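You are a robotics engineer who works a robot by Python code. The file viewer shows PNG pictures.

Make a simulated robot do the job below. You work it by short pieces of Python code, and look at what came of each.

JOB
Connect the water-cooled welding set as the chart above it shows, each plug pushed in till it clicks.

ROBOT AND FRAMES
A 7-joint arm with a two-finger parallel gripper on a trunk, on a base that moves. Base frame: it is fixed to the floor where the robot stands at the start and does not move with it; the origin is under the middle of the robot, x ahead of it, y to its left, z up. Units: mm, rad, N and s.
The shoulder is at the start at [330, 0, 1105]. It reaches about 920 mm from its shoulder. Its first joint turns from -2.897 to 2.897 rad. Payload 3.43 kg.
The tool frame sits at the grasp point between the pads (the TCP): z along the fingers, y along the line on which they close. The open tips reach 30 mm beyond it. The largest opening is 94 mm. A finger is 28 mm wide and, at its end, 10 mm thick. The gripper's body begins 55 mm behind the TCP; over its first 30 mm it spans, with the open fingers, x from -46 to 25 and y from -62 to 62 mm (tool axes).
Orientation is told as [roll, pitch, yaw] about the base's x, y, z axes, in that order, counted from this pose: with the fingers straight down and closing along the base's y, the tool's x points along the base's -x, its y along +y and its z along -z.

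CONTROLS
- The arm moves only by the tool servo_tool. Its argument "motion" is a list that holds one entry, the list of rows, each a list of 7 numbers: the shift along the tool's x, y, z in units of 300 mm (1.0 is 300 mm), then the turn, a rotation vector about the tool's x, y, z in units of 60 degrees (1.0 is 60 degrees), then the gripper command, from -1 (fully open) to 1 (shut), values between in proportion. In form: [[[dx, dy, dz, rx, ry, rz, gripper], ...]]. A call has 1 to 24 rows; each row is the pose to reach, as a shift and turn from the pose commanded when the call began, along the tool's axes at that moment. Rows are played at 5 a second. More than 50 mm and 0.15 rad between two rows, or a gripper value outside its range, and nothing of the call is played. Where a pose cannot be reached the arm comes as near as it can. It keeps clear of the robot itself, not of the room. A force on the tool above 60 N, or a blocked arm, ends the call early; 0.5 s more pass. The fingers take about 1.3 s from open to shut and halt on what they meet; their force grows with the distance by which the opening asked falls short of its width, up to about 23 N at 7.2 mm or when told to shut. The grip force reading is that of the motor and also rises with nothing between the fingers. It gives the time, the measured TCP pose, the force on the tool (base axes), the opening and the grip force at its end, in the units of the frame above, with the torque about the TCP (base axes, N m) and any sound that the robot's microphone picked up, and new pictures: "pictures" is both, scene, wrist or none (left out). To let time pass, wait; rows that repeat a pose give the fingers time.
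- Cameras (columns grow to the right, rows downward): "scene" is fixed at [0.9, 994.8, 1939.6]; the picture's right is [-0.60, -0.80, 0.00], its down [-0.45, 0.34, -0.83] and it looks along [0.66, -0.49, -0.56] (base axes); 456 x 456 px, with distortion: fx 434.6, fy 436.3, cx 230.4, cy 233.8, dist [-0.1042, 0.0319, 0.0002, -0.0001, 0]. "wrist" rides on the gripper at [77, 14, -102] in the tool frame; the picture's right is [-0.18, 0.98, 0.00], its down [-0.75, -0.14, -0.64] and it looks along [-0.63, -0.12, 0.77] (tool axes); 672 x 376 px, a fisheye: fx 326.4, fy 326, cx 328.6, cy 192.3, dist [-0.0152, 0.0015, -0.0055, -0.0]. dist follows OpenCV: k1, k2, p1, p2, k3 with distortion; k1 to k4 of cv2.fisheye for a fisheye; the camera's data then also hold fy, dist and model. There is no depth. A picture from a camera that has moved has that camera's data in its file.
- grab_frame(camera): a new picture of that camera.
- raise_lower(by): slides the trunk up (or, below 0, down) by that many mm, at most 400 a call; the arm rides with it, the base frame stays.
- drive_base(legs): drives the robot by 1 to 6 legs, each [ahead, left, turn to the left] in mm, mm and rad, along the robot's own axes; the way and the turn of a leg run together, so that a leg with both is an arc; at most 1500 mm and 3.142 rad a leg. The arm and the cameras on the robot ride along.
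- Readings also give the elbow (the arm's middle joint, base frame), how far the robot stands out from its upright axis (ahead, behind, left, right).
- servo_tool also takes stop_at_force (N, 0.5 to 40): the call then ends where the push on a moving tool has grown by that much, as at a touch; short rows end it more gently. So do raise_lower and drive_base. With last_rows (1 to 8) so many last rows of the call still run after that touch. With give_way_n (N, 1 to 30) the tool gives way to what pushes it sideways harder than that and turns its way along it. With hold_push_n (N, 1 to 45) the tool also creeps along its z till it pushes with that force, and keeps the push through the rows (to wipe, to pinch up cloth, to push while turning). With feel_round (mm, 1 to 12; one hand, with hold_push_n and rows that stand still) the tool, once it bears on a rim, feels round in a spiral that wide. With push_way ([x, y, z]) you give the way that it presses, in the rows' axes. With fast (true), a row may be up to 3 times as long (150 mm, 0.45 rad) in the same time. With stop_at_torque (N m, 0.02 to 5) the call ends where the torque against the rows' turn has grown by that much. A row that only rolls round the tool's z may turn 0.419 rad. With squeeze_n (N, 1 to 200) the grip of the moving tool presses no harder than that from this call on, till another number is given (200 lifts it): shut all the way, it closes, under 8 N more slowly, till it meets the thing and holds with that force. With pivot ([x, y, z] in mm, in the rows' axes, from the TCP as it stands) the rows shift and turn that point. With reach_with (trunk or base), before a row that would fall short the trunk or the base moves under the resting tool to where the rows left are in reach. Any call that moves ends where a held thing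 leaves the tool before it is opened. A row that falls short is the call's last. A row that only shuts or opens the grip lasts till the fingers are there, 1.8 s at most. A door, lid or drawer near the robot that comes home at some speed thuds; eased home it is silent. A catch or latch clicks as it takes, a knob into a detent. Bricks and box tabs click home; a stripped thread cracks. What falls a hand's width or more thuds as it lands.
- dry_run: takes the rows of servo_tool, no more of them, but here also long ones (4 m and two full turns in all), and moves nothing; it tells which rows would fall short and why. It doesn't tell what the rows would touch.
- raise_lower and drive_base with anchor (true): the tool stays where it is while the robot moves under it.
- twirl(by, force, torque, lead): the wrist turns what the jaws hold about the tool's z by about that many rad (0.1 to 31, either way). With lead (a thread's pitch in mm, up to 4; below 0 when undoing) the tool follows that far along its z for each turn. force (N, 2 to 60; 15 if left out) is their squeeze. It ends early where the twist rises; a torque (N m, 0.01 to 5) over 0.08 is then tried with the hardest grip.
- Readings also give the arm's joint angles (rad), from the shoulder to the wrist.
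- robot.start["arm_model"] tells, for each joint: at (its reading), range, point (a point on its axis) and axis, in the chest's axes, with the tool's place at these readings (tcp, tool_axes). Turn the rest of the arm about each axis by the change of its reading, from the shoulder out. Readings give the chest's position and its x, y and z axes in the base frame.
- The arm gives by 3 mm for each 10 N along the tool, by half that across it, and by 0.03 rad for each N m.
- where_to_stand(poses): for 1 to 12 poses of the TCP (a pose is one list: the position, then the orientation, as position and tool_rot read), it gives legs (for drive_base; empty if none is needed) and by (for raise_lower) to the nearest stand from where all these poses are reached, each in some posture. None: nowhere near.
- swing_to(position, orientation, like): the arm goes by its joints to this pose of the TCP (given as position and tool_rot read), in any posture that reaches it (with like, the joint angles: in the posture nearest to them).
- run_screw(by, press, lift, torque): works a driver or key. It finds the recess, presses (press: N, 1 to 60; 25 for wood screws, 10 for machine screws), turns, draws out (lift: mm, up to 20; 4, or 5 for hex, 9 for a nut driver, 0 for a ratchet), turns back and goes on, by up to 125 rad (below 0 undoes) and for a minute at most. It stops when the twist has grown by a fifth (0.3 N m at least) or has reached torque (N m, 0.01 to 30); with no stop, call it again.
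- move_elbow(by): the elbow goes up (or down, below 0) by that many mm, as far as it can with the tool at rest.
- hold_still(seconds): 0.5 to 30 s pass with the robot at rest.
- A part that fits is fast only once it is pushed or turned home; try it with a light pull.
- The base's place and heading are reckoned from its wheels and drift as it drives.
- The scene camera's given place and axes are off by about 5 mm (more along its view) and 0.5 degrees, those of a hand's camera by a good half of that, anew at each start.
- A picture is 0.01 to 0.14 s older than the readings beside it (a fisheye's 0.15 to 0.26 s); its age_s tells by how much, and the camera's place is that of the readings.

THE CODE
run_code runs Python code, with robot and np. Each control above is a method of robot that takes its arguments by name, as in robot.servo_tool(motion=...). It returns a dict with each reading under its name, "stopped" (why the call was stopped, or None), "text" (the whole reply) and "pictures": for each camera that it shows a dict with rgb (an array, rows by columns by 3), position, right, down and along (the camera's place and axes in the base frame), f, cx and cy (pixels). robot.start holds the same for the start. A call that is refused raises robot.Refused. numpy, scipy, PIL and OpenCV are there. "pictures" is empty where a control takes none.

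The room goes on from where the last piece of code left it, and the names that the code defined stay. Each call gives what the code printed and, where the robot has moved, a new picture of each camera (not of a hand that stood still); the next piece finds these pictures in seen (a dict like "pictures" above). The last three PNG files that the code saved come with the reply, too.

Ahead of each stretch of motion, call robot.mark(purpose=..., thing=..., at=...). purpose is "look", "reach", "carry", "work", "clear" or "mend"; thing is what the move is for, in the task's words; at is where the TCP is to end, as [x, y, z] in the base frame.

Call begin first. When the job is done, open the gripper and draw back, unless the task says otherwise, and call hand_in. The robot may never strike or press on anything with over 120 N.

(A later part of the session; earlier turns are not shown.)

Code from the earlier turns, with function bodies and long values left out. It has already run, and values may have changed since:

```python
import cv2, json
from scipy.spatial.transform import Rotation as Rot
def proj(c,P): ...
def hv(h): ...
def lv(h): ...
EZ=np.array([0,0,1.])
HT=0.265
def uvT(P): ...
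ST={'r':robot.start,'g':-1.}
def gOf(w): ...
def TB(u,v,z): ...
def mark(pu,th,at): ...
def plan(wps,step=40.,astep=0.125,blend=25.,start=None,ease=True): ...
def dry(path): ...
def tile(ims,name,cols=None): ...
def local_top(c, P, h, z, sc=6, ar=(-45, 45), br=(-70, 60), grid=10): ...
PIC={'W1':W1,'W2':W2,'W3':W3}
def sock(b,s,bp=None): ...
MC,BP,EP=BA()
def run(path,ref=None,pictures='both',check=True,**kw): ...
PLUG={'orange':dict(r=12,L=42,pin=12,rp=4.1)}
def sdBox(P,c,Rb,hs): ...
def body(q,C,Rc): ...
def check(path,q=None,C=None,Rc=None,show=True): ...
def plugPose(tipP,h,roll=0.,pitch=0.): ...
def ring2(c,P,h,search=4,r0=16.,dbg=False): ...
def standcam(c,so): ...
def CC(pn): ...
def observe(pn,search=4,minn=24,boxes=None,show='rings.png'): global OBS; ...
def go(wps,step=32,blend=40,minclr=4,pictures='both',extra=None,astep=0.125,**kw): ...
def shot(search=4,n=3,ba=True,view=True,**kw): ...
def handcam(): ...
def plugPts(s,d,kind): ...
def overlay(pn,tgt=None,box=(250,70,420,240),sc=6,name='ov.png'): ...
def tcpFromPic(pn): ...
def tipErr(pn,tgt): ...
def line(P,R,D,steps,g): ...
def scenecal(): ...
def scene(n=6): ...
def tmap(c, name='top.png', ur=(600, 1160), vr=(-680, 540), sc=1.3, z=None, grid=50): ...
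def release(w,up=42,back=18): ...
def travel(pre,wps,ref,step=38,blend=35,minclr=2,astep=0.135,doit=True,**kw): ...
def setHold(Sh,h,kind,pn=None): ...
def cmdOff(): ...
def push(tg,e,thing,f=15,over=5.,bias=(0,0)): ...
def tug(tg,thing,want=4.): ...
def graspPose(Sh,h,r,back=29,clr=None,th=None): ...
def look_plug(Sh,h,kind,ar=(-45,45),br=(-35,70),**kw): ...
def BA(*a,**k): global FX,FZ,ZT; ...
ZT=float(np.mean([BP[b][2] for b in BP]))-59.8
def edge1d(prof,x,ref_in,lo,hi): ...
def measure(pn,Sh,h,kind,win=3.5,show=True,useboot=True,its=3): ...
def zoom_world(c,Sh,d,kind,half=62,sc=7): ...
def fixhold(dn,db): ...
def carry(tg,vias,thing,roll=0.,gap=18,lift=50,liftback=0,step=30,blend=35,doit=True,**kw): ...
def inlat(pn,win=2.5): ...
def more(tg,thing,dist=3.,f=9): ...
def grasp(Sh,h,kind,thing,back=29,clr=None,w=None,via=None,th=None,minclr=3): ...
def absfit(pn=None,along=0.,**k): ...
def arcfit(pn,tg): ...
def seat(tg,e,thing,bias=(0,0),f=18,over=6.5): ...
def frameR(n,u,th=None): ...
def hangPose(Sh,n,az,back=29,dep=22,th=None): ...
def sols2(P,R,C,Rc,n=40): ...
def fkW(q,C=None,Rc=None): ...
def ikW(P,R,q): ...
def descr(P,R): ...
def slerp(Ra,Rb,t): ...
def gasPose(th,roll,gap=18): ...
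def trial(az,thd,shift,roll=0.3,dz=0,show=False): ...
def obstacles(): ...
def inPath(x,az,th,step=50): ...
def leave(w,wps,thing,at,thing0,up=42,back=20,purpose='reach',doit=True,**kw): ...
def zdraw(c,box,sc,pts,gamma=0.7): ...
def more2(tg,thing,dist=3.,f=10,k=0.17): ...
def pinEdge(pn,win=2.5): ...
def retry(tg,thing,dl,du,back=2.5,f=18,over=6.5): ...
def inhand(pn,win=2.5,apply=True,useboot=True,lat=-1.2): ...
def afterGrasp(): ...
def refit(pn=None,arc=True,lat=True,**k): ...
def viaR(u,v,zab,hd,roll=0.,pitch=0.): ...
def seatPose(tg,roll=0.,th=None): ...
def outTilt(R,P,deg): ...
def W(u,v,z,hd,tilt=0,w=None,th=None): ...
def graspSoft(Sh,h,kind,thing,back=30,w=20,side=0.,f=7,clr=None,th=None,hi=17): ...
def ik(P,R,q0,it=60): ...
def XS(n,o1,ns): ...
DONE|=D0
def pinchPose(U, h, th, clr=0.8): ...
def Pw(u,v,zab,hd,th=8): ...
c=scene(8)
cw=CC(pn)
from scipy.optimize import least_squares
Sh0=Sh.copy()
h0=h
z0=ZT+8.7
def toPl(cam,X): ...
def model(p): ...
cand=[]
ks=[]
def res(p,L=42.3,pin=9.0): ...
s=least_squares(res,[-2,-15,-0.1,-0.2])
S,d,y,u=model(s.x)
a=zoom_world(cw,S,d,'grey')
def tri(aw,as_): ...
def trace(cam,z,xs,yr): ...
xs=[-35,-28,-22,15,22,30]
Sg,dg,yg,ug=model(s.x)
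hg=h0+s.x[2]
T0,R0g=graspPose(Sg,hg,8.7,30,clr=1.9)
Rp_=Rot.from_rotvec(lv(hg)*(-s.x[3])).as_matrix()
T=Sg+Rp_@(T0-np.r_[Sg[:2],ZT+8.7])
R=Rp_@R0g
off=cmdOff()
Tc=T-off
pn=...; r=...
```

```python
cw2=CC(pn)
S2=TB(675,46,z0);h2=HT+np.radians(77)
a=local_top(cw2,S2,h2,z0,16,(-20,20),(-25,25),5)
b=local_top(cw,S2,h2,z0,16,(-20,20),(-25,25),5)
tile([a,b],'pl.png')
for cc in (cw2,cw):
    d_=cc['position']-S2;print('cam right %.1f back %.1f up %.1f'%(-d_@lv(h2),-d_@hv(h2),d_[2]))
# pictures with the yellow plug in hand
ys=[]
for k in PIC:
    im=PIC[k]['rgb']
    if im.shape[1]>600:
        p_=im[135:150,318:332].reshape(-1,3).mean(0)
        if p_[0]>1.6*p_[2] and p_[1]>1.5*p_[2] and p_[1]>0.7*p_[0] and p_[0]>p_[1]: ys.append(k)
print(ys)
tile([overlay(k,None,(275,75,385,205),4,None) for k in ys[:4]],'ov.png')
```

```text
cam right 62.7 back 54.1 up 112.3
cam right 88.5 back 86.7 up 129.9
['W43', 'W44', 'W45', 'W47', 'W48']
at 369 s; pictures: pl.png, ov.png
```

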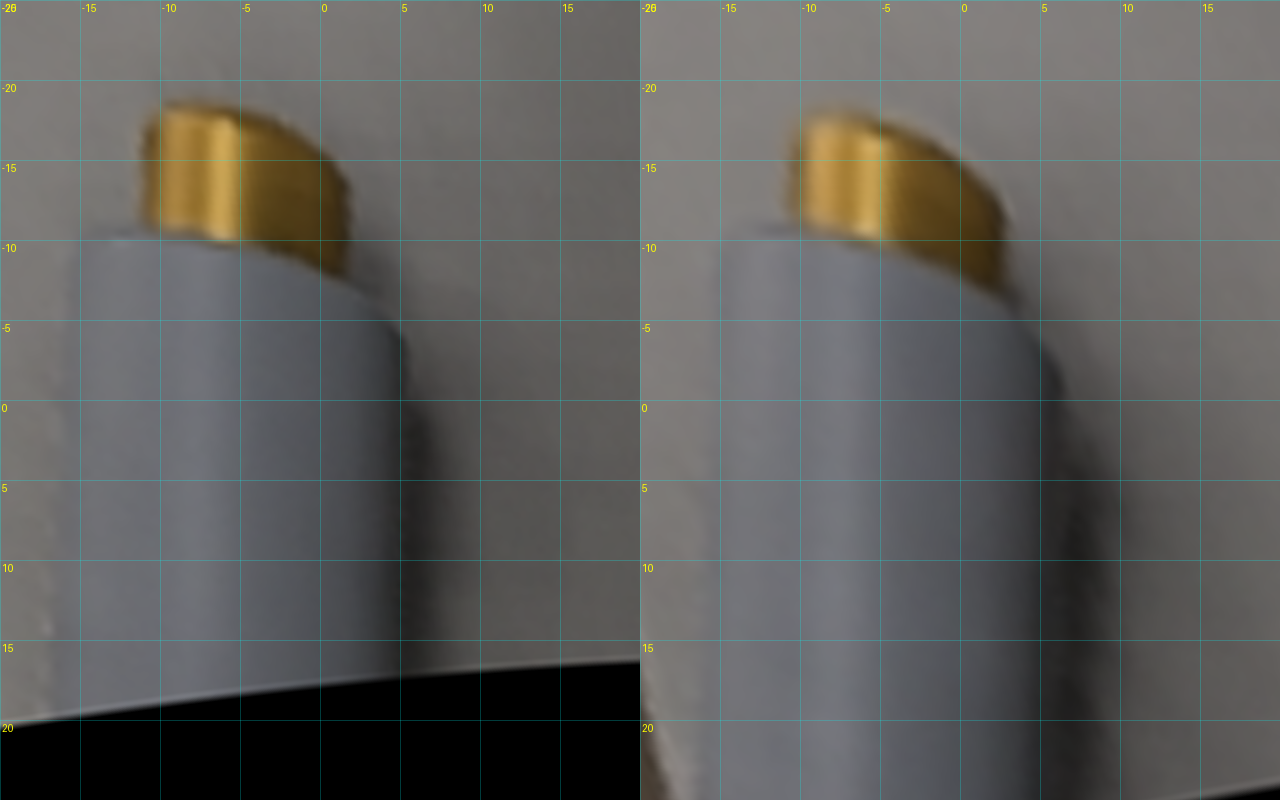

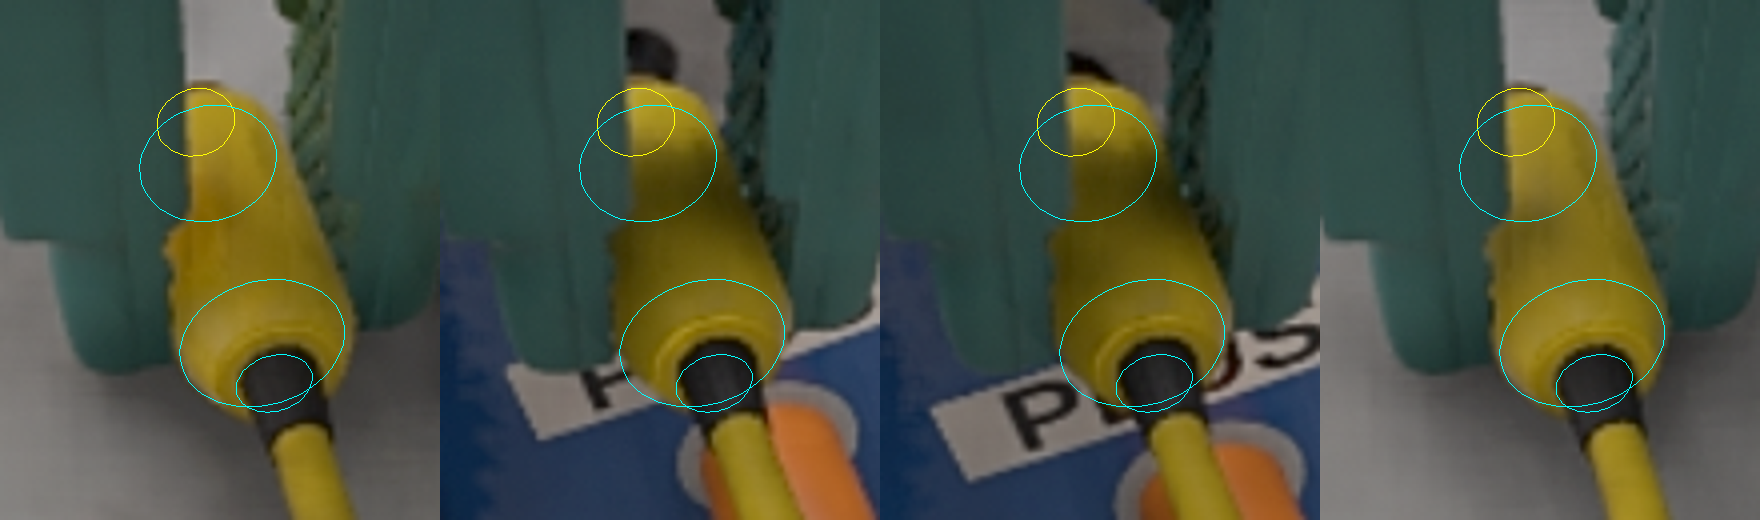

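```python
H=ST['hold']
for k in ['W43','W47','W48',pn]:
    PLUG['grey']['usepin']=True;a1=inhand(k,win=3)
    PLUG['grey']['usepin']=False;a2=inhand(k,win=3)
    P_,R_=tcpFromPic(k);print(k,'TCP above bench %.1f'%(P_[2]-ZT),'tilt %.1f'%np.degrees(np.arccos(-R_[2,2])))
PLUG['grey']['usepin']=True
print(H)
# the second yellow plug, lying flat at W47: its axis in the tool frame
for k in ['W43','W47']:
    P_,R_=tcpFromPic(k);up=R_.T@EZ;print(k,'model shoulder height if this hold: %.2f (flat plug 8.7)'%((P_+R_@H['s'])[2]-ZT),'pitch %.2f'%np.degrees(np.arcsin((R_@H['d'])[2])))
```

```text
in-hand: nose +1.53 boot +0.96
in-hand: nose +2.30 boot +0.96
W43 TCP above bench 31.6 tilt 22.9
in-hand: nose +0.33 boot +1.39
in-hand: nose +2.43 boot +1.39
W47 TCP above bench 33.3 tilt 22.7
in-hand: nose +2.06 boot +1.23
in-hand: nose +1.99 boot +1.23
W48 TCP above bench 162.2 tilt 25.2
in-hand: nose +0.55 boot +1.72
in-hand: nose +2.61 boot +1.72
W83 TCP above bench 40.2 tilt 12.1
{'s': array([-18.55,   0.  ,  36.38]), 'd': array([-0.93,  0.  ,  0.37]), 'kind': 'grey'}
W43 model shoulder height if this hold: 5.32 (flat plug 8.7) pitch 0.92
W47 model shoulder height if this hold: 6.87 (flat plug 8.7) pitch 0.72
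at 369 s; pictures: none, as the robot has not moved
```

```python
t=handcam();d=H['d'];u=np.cross(d,[0,1.,0]);y=np.array([0,1.,0]);oc=np.array(t['position'])
def widths(k,up0,As,rng,win=1.6):
    img=np.sqrt(PIC[k]['rgb'].astype(np.float32))*16;out=[]
    for a,rad in zip(As,rng):
        C=H['s']+d*a+u*up0;ray=(C-oc)/np.linalg.norm(C-oc);n=np.cross(ray,d);n/=np.linalg.norm(n)
        x=np.arange(-rad-5,rad+5,0.05);P=C+n*x[:,None]+d*np.array([-0.5,0,0.5])[:,None,None]
        uv=proj(t,P.reshape(-1,3)).reshape(P.shape[:-1]+(2,)).astype(np.float32);I=cv2.remap(img,uv[...,0],uv[...,1],cv2.INTER_CUBIC).mean(0)
        l=edge1d(I,x,None,-rad-win,-rad+win);r_=edge1d(I,x,None,rad-win,rad+win);out.append((r_-l,(r_+l)/2))
    return np.array(out).T.round(2)
for k,b in (('W43',0.96),('W47',1.39),('W48',1.23),('W83',1.72)):
    print(k,'boot',widths(k,b,[-43,-45,-47,-49],[3.9,3.7,3.5,3.3]).tolist())
    print('   body',widths(k,b,[-31,-33,-35,-37],[8.7]*4).tolist())
print(np.degrees(np.arccos(((H['s']-oc)/np.linalg.norm(H['s']-oc))@d)),np.degrees(np.arccos(((H['s']-d*42-oc)/np.linalg.norm(H['s']-d*42-oc))@d)),np.linalg.norm(H['s']-d*42-oc))
```

```text
W43 boot [[7.8, 7.72, 7.26, 6.94], [0.5, 0.59, 0.58, 0.57]]
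   body [[18.9, 19.07, 19.03, 18.58], [0.4, 0.45, 0.47, 0.55]]
W47 boot [[7.82, 7.51, 6.98, 6.84], [-0.04, 0.05, -0.02, 0.0]]
   body [[17.93, 18.34, 18.63, 18.06], [0.13, -0.01, 0.09, 0.04]]
W48 boot [[7.8, 7.45, 7.1, 6.68], [0.14, 0.11, 0.17, 0.12]]
   body [[18.15, 18.63, 18.3, 18.52], [0.34, 0.33, -0.03, -0.41]]
W83 boot [[7.64, 7.44, 6.99, 6.61], [0.04, 0.09, 0.07, 0.17]]
   body [[18.29, 18.12, 19.17, 17.59], [-0.13, -0.51, -0.22, 0.24]]
33.71069348547004 43.86393987367549 132.23155749585223
at 369 s; pictures: none, as the robot has not moved
```

```python
H['s']=H['s']+H['d']*1.0;fixhold(0.1,0.75);ST['ih0']=inhand(pn)
print('shoulder %.1f ahead of TCP; fingertips %.1f'%(H['s']@H['d'],np.array([-14,0,30.])@H['d']))
tg=('source','FEEDER');print(uvT(sock(*tg)),sock(*tg)[2]-ZT,np.degrees(BP['source'][3]-HT))
vias=[viaR(790,65,125,74,0,-4),viaR(865,-25,195,57),viaR(935,-120,210,35),viaR(1005,-220,180,11)]
carry(tg,vias,'grey plug',0.,lift=50,step=28,doit=False)
P,R=ST['cmd'];S=sock(*tg);hs=BP['source'][3];Tq,Rq=plugPose(S-hv(hs)*18,hs,0)
pp=plan([(P+EZ*50,R,None)]+vias+[(Tq-hv(hs)*22+EZ*4,Rq,None),(Tq,Rq,None)],step=28,blend=35,start=(P,R))
O=obstacles()
for P_,R_,g_ in pp:
    tip=P_+R_@(H['s']+H['d']*9.5);bt=P_+R_@(H['s']-H['d']*52)
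    print(uvT(tip).round(),round(tip[2]-ZT),'to apex %.0f'%np.linalg.norm(bt-TB(730,-270,ZT)),'feeder %.0f'%sdBox(tip[None],*O['feeder']).min())
```

```text
in-hand: nose -0.00 boot +0.02
shoulder 32.2 ahead of TCP; fingertips 24.6
[1093.07 -253.89] 139.4325189767137 -2.0452551909057037
rows 22 end q [-1.98 -0.73  1.88  1.63  0.61 -1.43  0.27] margin 0.04 (j4 row 6) elbow [ 688.  -61. 1077.] 
   {'hand': '26 source @21', 'rail': '11 source @21'}
every row is in reach
[755. 104.] 25 to apex 317 feeder 220
[757. 103.] 52 to apex 320 feeder 218
[765.  94.] 78 to apex 317 feeder 210
[777.  80.] 100 to apex 312 feeder 199
[790.  65.] 122 to apex 307 feeder 187
[805.  47.] 139 to apex 301 feeder 172
[822.  28.] 154 to apex 296 feeder 157
[838.   8.] 169 to apex 292 feeder 141
[854. -12.] 184 to apex 291 feeder 126
[872. -34.] 195 to apex 290 feeder 109
[891. -59.] 200 to apex 286 feeder 91
[909. -84.] 204 to apex 284 feeder 76
[ 928. -109.] 207 to apex 283 feeder 71
[ 946. -135.] 205 to apex 282 feeder 80
[ 964. -160.] 198 to apex 279 feeder 99
[ 982. -185.] 190 to apex 279 feeder 122
[1000. -210.] 182 to apex 281 feeder 147
[1020. -229.] 169 to apex 286 feeder 167
[1041. -243.] 154 to apex 294 feeder 182
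[1065. -252.] 142 to apex 309 feeder 192
[1075. -253.] 139 to apex 317 feeder 194
at 369 s; pictures: scene, wrist
```

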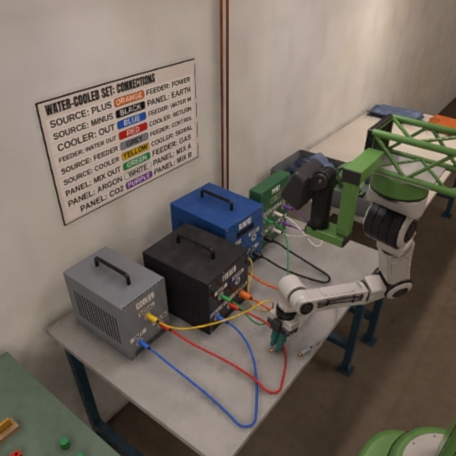

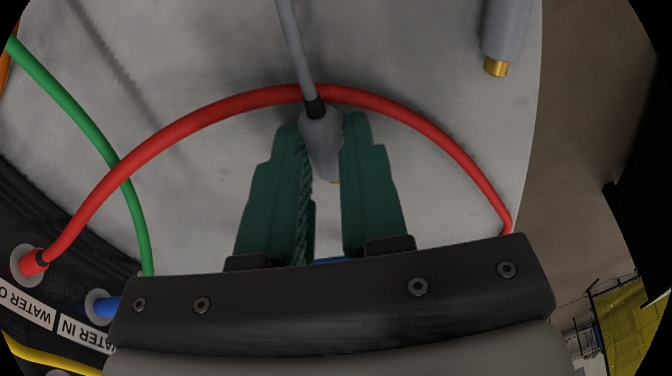

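```python
e=carry(tg,vias,'grey plug',0.,lift=50,step=28)
c=scene(6);tmap(c,'top.png',ur=(600,1160),vr=(-480,520),sc=1.4,z=ZT+8,grid=50)
```

```text
rows 21 end q [-1.89 -0.67  1.84  1.74  0.58 -1.48  0.25] margin 0.04 (j4 row 6) elbow [ 661.  -64. 1061.] 
   {'hand': '56 source @20', 'rail': '41 source @20'}
t=373.8 pos=[1065.5, 29.2, 946.8] rot=[-0.004, -0.412, 0.224] F=[-0.3, -1.2, -0.6] T=[-0.01, -0.02, 0.02] w=16.8 gf=23.0 stop=None
   q=[-1.847, -0.719, 1.758, 1.745, 0.604, -1.429, 0.305] elbow=[660.2, -78.3, 1069.6] chest=[496.5, 113.7, 1344.0] {"joints allow a turn about the tool's z of": [2.967, -3.665]}
   source FEEDER off [1.  0.7] r 15.94 n 19 rms 0.09
cost 102.9 mount [ 0.87 -0.69  3.84] [0.04 0.22 0.18] sd [0.17 0.72 0.45] finger [ 12.91 -13.84  27.96   1.04  -0.97] last stand [-0.58  0.52  0.15]
   cooler [978.7  606.2  841.85   0.29  50.03  -0.    79.63] 16.66 deg sd [1.41 0.72 0.87] 0.20
   feeder [928.77 309.18 841.92   0.31  74.81  50.14  79.74] 17.51 deg sd [0.89 0.65 0.84] 0.13
   source [1108.03   99.41  841.55    0.23   60.19   60.14   79.83] 13.14 deg sd [0.65 0.53 0.85] 0.26
   panel [1201.99 -142.42  841.65    0.28   74.95   74.99   89.78] 16.08 deg sd [0.64 0.49 0.85] 0.12
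   [] {'W74': [0.41, -0.18, 0.07, -0.03, -0.0, -0.01], 'W84': [-0.22, 0.4, -0.34, 0.0, 0.01, 0.01]}
W84
in-hand: nose +0.32 boot +0.00
slip since grasp [ 0.33 -0.02]
tip (along,left,up) [-16.11   1.47  -0.6 ] axis err yaw -0.34 pitch 0.92 deg
at 374 s; pictures: scene, wrist, w.png, ov.png, top.png
```

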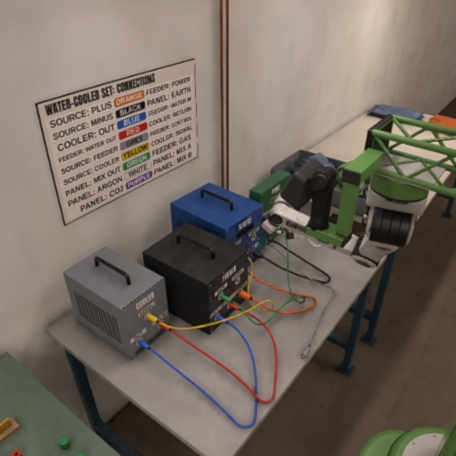

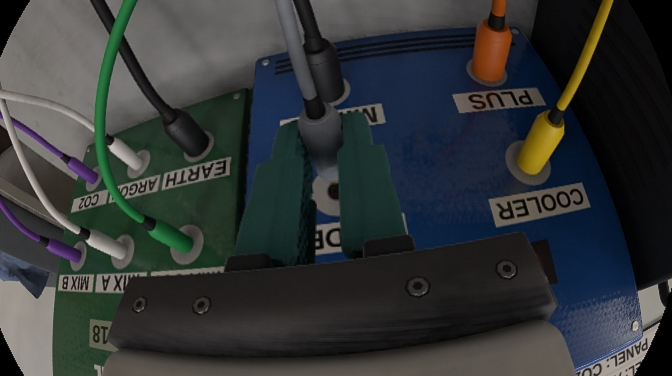

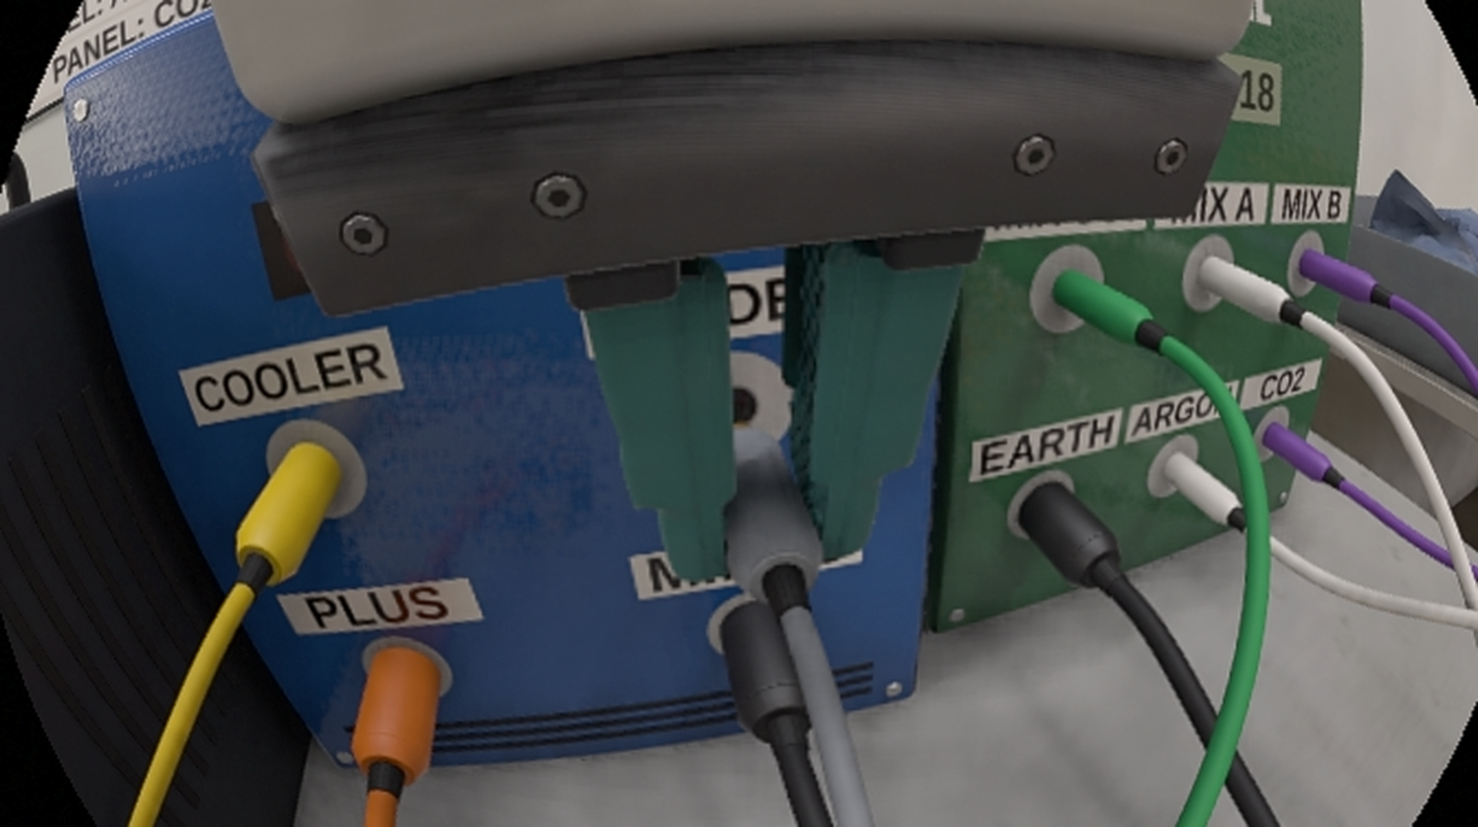

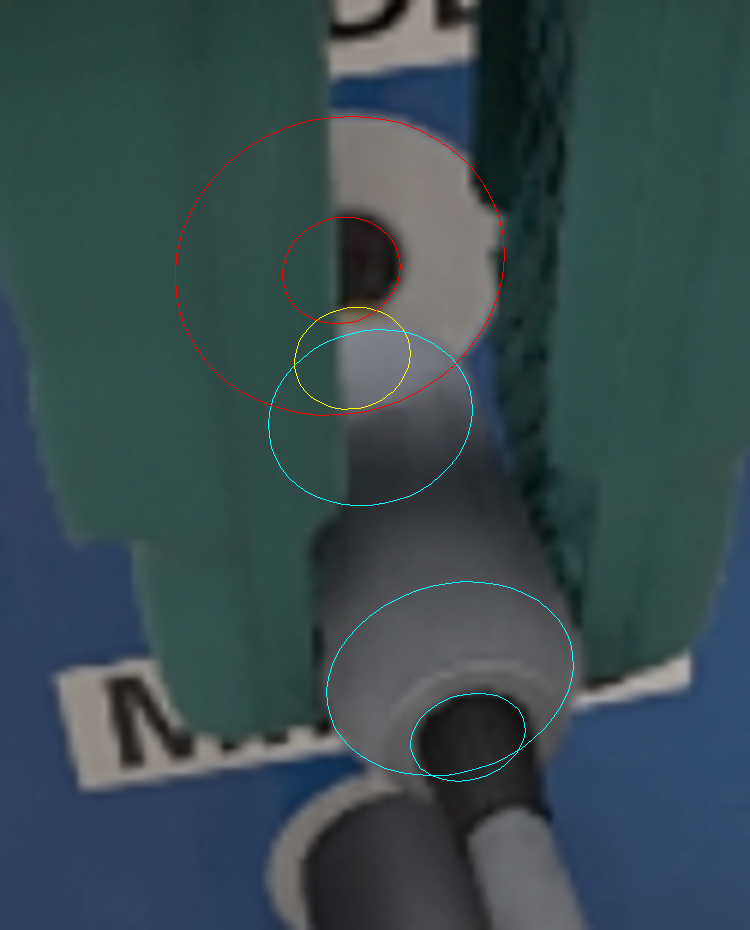

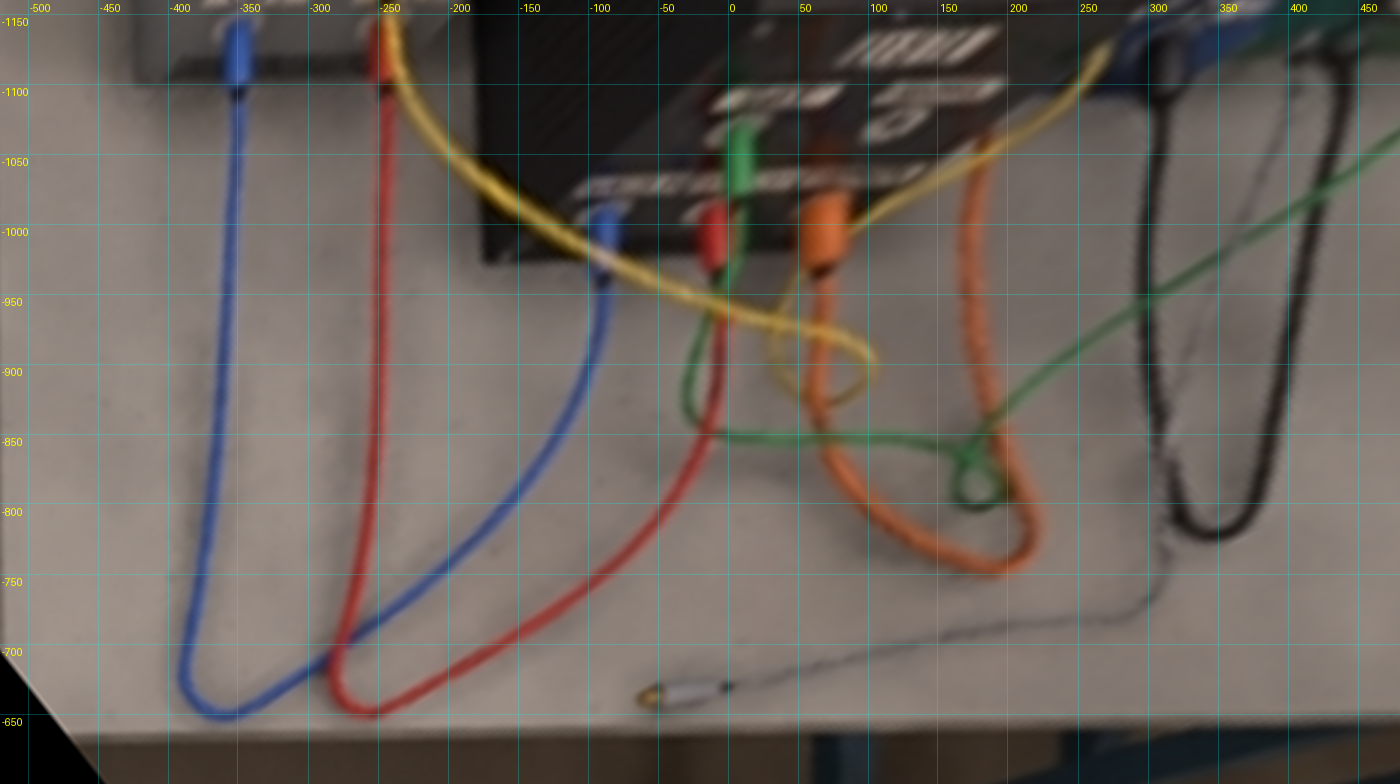

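```python
e=refit()
if abs(e[1])<3 and abs(e[2])<3: print(seat(tg,e,'grey plug'))
print(DONE.__len__())
```

```text
in-hand: nose +0.32 boot +0.00
in-hand: nose +0.28 boot -0.07
tip (along,left,up) [-16.04   1.48  -0.23] axis err yaw -0.34 pitch 1.42 deg
arc: ring seen right 0.19 up 0.08 (n 46, -88..90 deg, rms 0.13)
-> e [-16.04   1.67  -0.3 ]
t=376.3 pos=[1092.8, 32.3, 946.1] rot=[0.0, -0.4, 0.228] F=[-12.6, 0.1, -0.3] T=[0.0, 0.27, 0.1] w=16.8 gf=22.7 stop=None
   q=[-1.948, -0.773, 1.808, 1.63, 0.649, -1.396, 0.302] elbow=[688.5, -73.9, 1088.1] chest=[496.0, 113.7, 1344.7] {"joints allow a turn about the tool's z of": [2.967, -3.491], 'heard': 'snap'}
depth 12.0 of 9.5; force along -12.2 left 3.0 up -0.3; heard snap
t=376.9 pos=[1092.5, 32.3, 945.7] rot=[-0.001, -0.413, 0.226] F=[0.7, 1.7, -1.7] T=[0.06, 0.01, 0.07] w=16.8 gf=23.5 stop=None
   q=[-1.939, -0.766, 1.805, 1.641, 0.637, -1.389, 0.302] elbow=[687.8, -71.9, 1085.4] chest=[498.4, 115.3, 1346.8] {"joints allow a turn about the tool's z of": [2.967, -3.665]}
pull: force along socket 1.1 N, moved -0.3 of 5.7 None
1.068218576903128
16
at 377 s; pictures: scene, wrist
```

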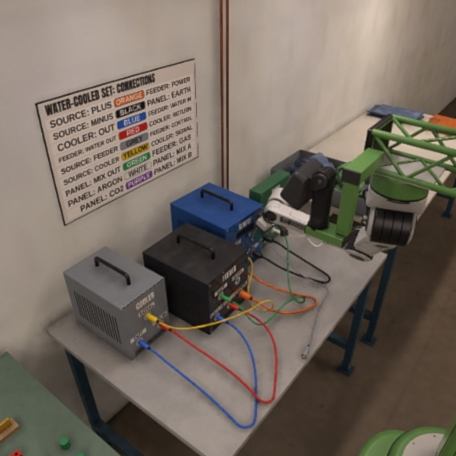

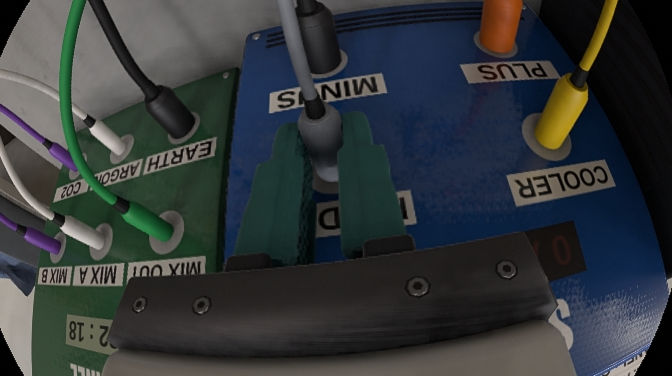

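```python
print(tug(tg,'grey plug',want=6.),len(DONE))
c=scene(8)
tile([local_top(c,TB(662,45,ZT),HT+np.radians(97),ZT+8.7,7,(-60,60),(-45,95),10)],'pl.png')
```

```text
t=377.5 pos=[1091.8, 32.5, 946.3] rot=[-0.005, -0.421, 0.229] F=[8.5, 2.5, -2.8] T=[0.05, -0.16, 0.06] w=16.8 gf=23.6 stop=None
   q=[-1.932, -0.761, 1.801, 1.646, 0.63, -1.384, 0.302] elbow=[684.8, -73.1, 1084.2] chest=[498.6, 115.3, 1346.8] {"joints allow a turn about the tool's z of": [2.967, -3.665]}
pull: force along socket 8.8 N, moved -0.6 of 2.0 None
8.845804700104521 17
at 378 s; pictures: scene, wrist, pl.png
```

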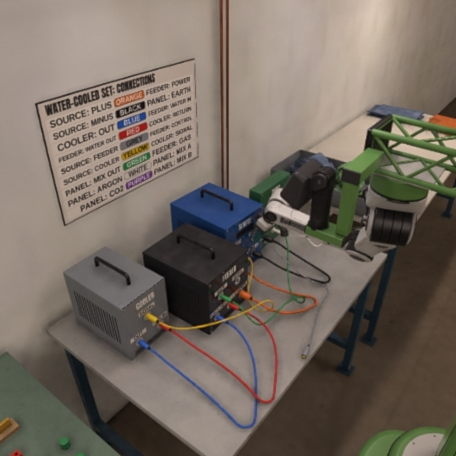

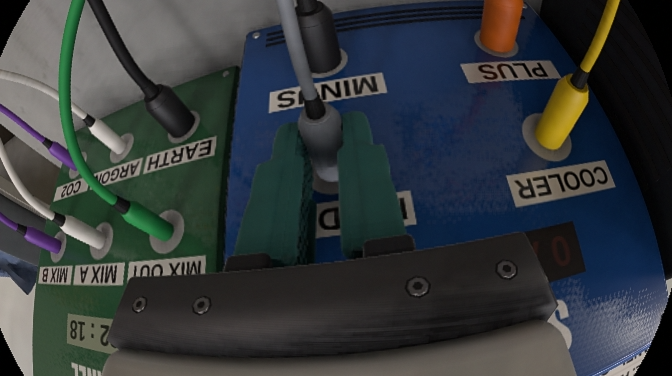

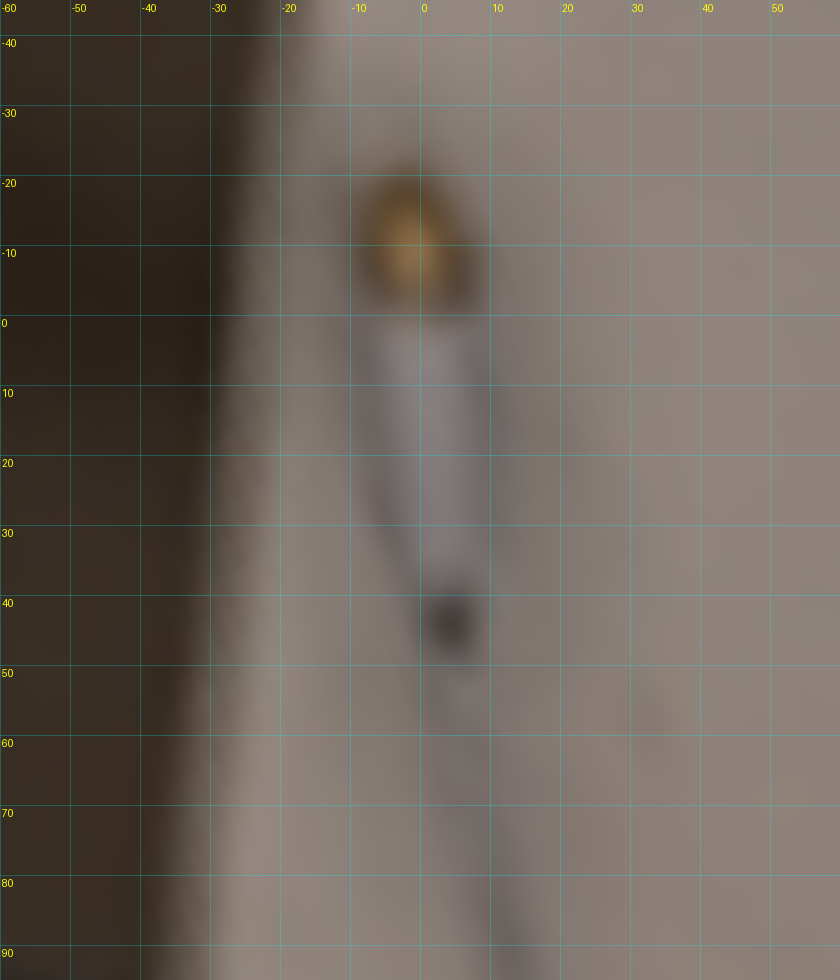

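```python
Sh=TB(662,45,ZT+8.7)+hv(HT+np.radians(97))*4.5+lv(HT+np.radians(97))*1.5;h=HT+np.radians(103)
Tg,Rg=graspPose(Sh,h,8.7,30);Tp=Tg+EZ*45-hv(h)*6
print(uvT(Tg),Tp[2])
ref,pre,w1=release(26,36,18);ST['g']=1.0
print(uvT(w1[0]),w1[0][2])
wps=[W(950,-235,1000,8,0),W(820,-160,955,45,6),W(715,-50,895,85,5,w=28),(Tp,Rg,28)]
path=leave(26,wps,'grey plug',Tg,'grey plug',up=36,back=18,doit=False)
p2=path+line(Tp,Rg,Tg-Tp,[1/3]*3,0.)
check(p2);print(dry(p2))
print(robot.where_to_stand(poses=[list(map(float,np.r_[Tg,0,-0.384,h])),list(map(float,np.r_[Tp,0,-0.384,h]))])['text'])
```

```text
[666.71  20.05] 858.9035008373913
[1039.36 -253.64] 983.6598899139958
rows 18 end q [-1.04 -0.84  0.42  2.46  0.63 -1.46 -1.  ] margin 0.06 (j4 row 14) elbow [ 452. -135. 1074.] 
   {'hand': '32 source @0', 'rail': '16 source @0'}
every row is in reach
rows 21 end q [-1.04 -0.81  0.37  2.33  0.59 -1.36 -1.04] margin 0.06 (j4 row 14) elbow [ 452. -125. 1066.] 
   {'hand': '32 source @0', 'rail': '16 source @0'}
every row is in reach
legs: []
by: 0.0
at 378 s; pictures: scene, wrist
```

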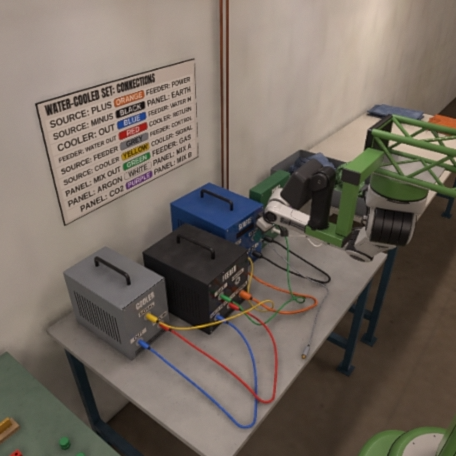

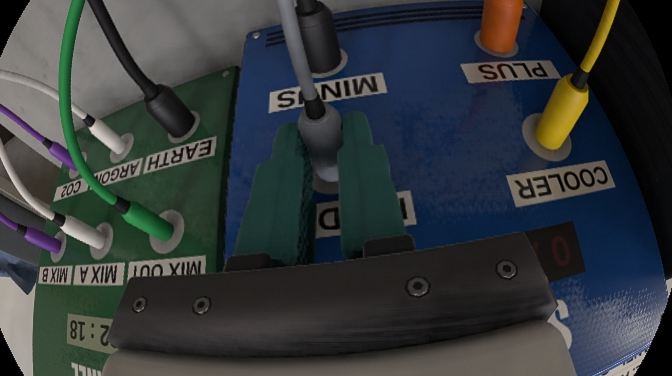

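```python
r=leave(26,wps,'grey plug',Tg,'grey plug',up=36,back=18)
pn=look_plug(Sh,h,'grey')
```

```text
rows 18 end q [-1.04 -0.84  0.42  2.46  0.63 -1.46 -1.  ] margin 0.06 (j4 row 14) elbow [ 452. -135. 1074.] 
   {'hand': '32 source @0', 'rail': '16 source @0'}
t=379.6 pos=[1051.3, 25.5, 986.9] rot=[-0.005, -0.411, 0.264] F=[0.0, 0.3, -0.4] T=[-0.03, 0.0, 0.02] w=25.7 gf=0.0 stop=None
   q=[-1.81, -0.75, 1.775, 1.861, 0.66, -1.527, 0.298] elbow=[659.4, -93.6, 1079.4] chest=[498.2, 115.3, 1346.9] {"joints allow a turn about the tool's z of": [2.967, -3.491]}
t=383.0 pos=[644.3, 190.2, 853.5] rot=[-0.014, -0.378, 2.067] F=[0.1, 0.4, -0.3] T=[-0.03, 0.02, -0.04] w=27.7 gf=0.1 stop=None
   q=[-1.094, -0.852, 0.433, 2.445, 0.623, -1.412, -0.974] elbow=[460.7, -138.1, 1075.8] chest=[497.9, 115.2, 1347.3] {"joints allow a turn about the tool's z of": [5.061, -2.443]}
W85
cam right -12.1 back 140.0 up 125.1
at 383 s; pictures: scene, wrist, w.png, pl.png
```

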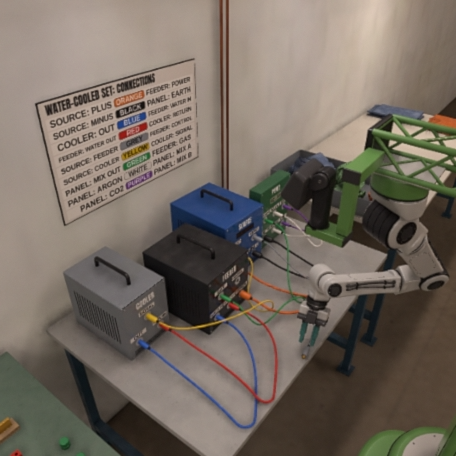

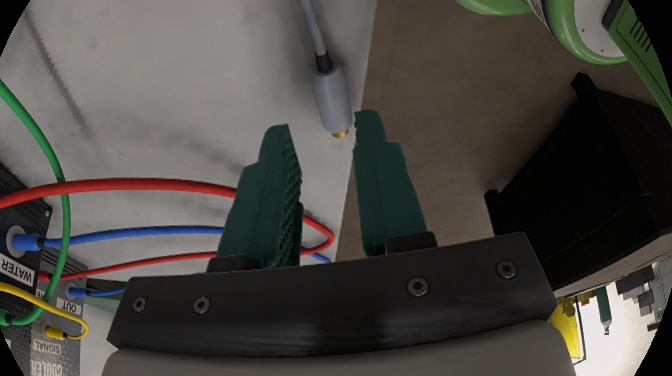

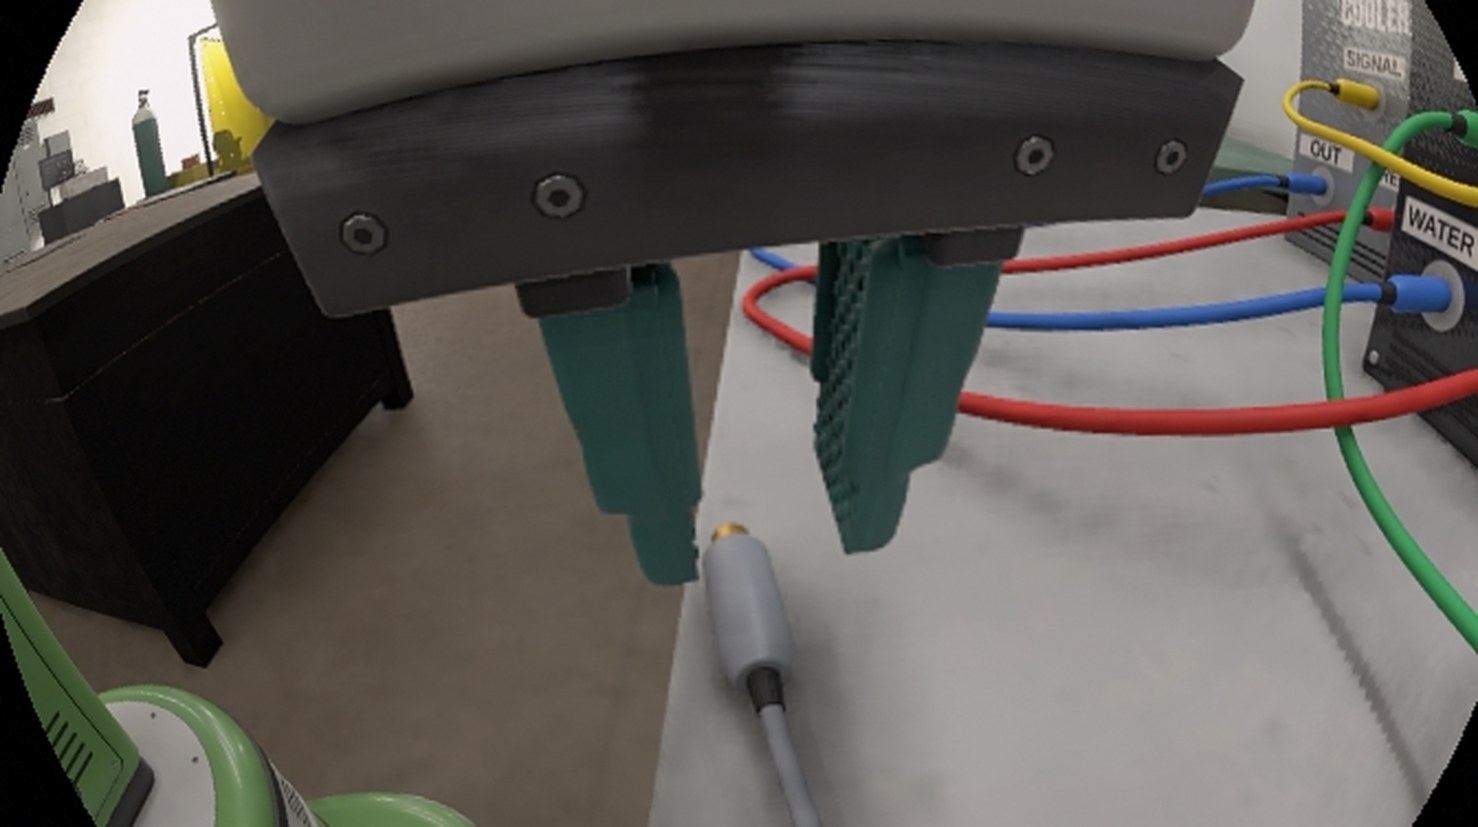

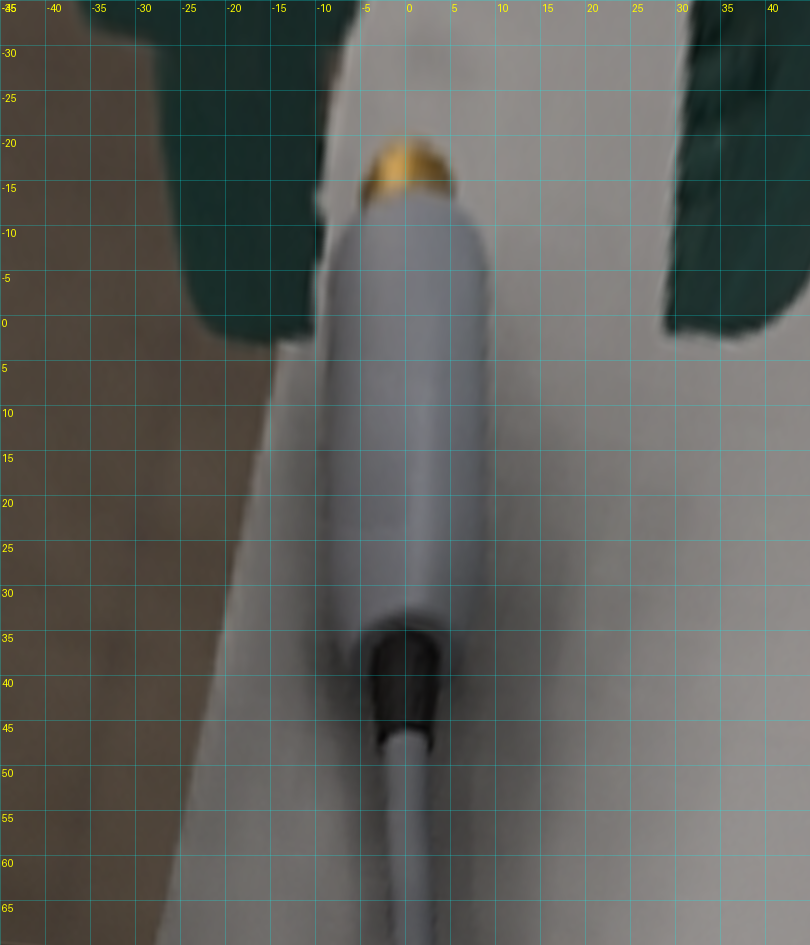

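```python
PLUG['grey']['pin']=9.0
Sh2,h2=measure(pn,Sh+hv(h)*4,h,'grey',win=2.0)
PLUG['grey']['pin']=9.5
print((Sh2-Sh)@hv(h),(Sh2-Sh)@lv(h))
```

```text
width 17.87 nose 0.1 boot -0.1 pin 1.3; at u,v [659.14  53.88] heading 102.2
4.664664457077695 -0.23495574147908957
at 383 s; pictures: pl.png
```

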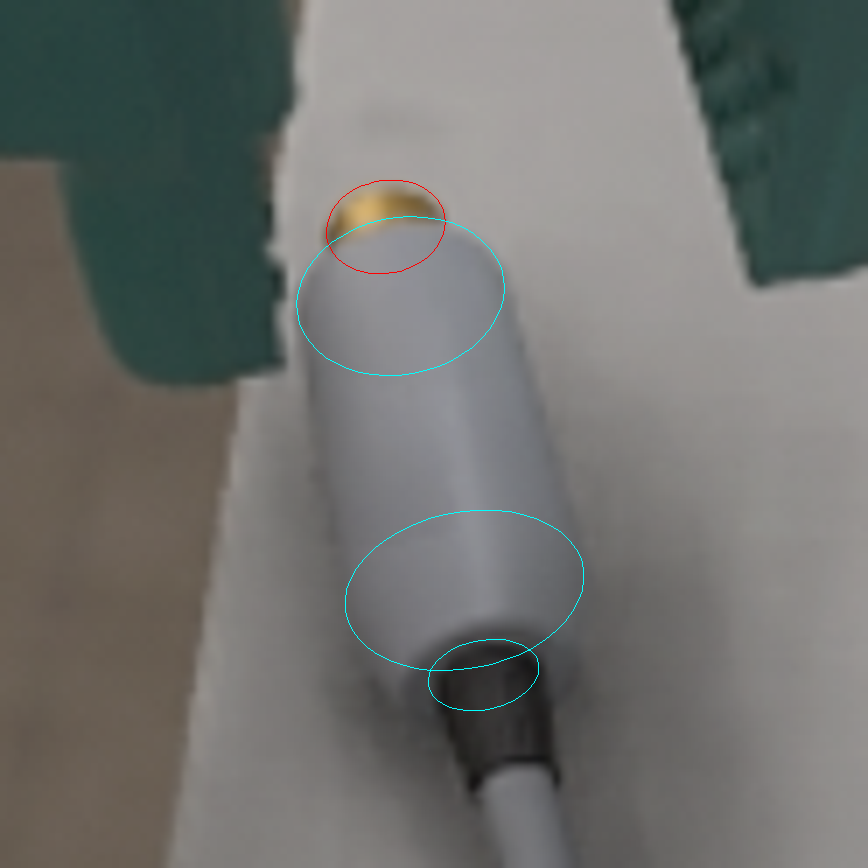

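```python
r=grasp(Sh2,h2,'grey','grey plug',back=30,w=26,clr=0.0)
pn=ST['pn'];H=ST['hold'];print(H, 'TCP above bench',tcpFromPic(pn)[0][2]-ZT)
tg=('feeder','CONTROL');print(uvT(sock(*tg)),sock(*tg)[2]-ZT,np.degrees(BP['feeder'][3]-HT))
c=scene(6);tmap(c,'top.png',ur=(600,1160),vr=(-480,520),sc=1.4,z=ZT+8,grid=50)
```

```text
true-cmd [ 2.23  3.53 -7.35]
rows 4 end q [-1.07 -0.84  0.36  2.35  0.58 -1.33 -0.99] margin 0.13 (j4 row 0) elbow [ 457. -134. 1073.] 
   {}
t=384.4 pos=[639.1, 195.8, 813.1] rot=[-0.011, -0.377, 2.048] F=[0.7, 0.5, 0.0] T=[0.02, -0.01, 0.02] w=17.0 gf=23.0 stop=None
   q=[-1.075, -0.822, 0.368, 2.334, 0.576, -1.325, -0.991] elbow=[458.6, -130.1, 1067.3] chest=[497.9, 115.2, 1347.3] {"joints allow a turn about the tool's z of": [6.283, -2.618]}
W86
in-hand [-21.43   2.13  32.42] [-0.93  0.    0.37]
in-hand: nose -1.24 boot -1.78
in-hand: nose -0.09 boot -0.26
shoulder 30.7 ahead of TCP; fingertips 24.1
{'s': array([-20.18,   0.  ,  32.49]), 'd': array([-0.93,  0.  ,  0.37]), 'kind': 'grey'} TCP above bench 30.97601314418239
[979.36   5.04] 139.71648522566284 2.3243763218304934
at 384 s; pictures: scene, wrist, ov.png, top.png
```

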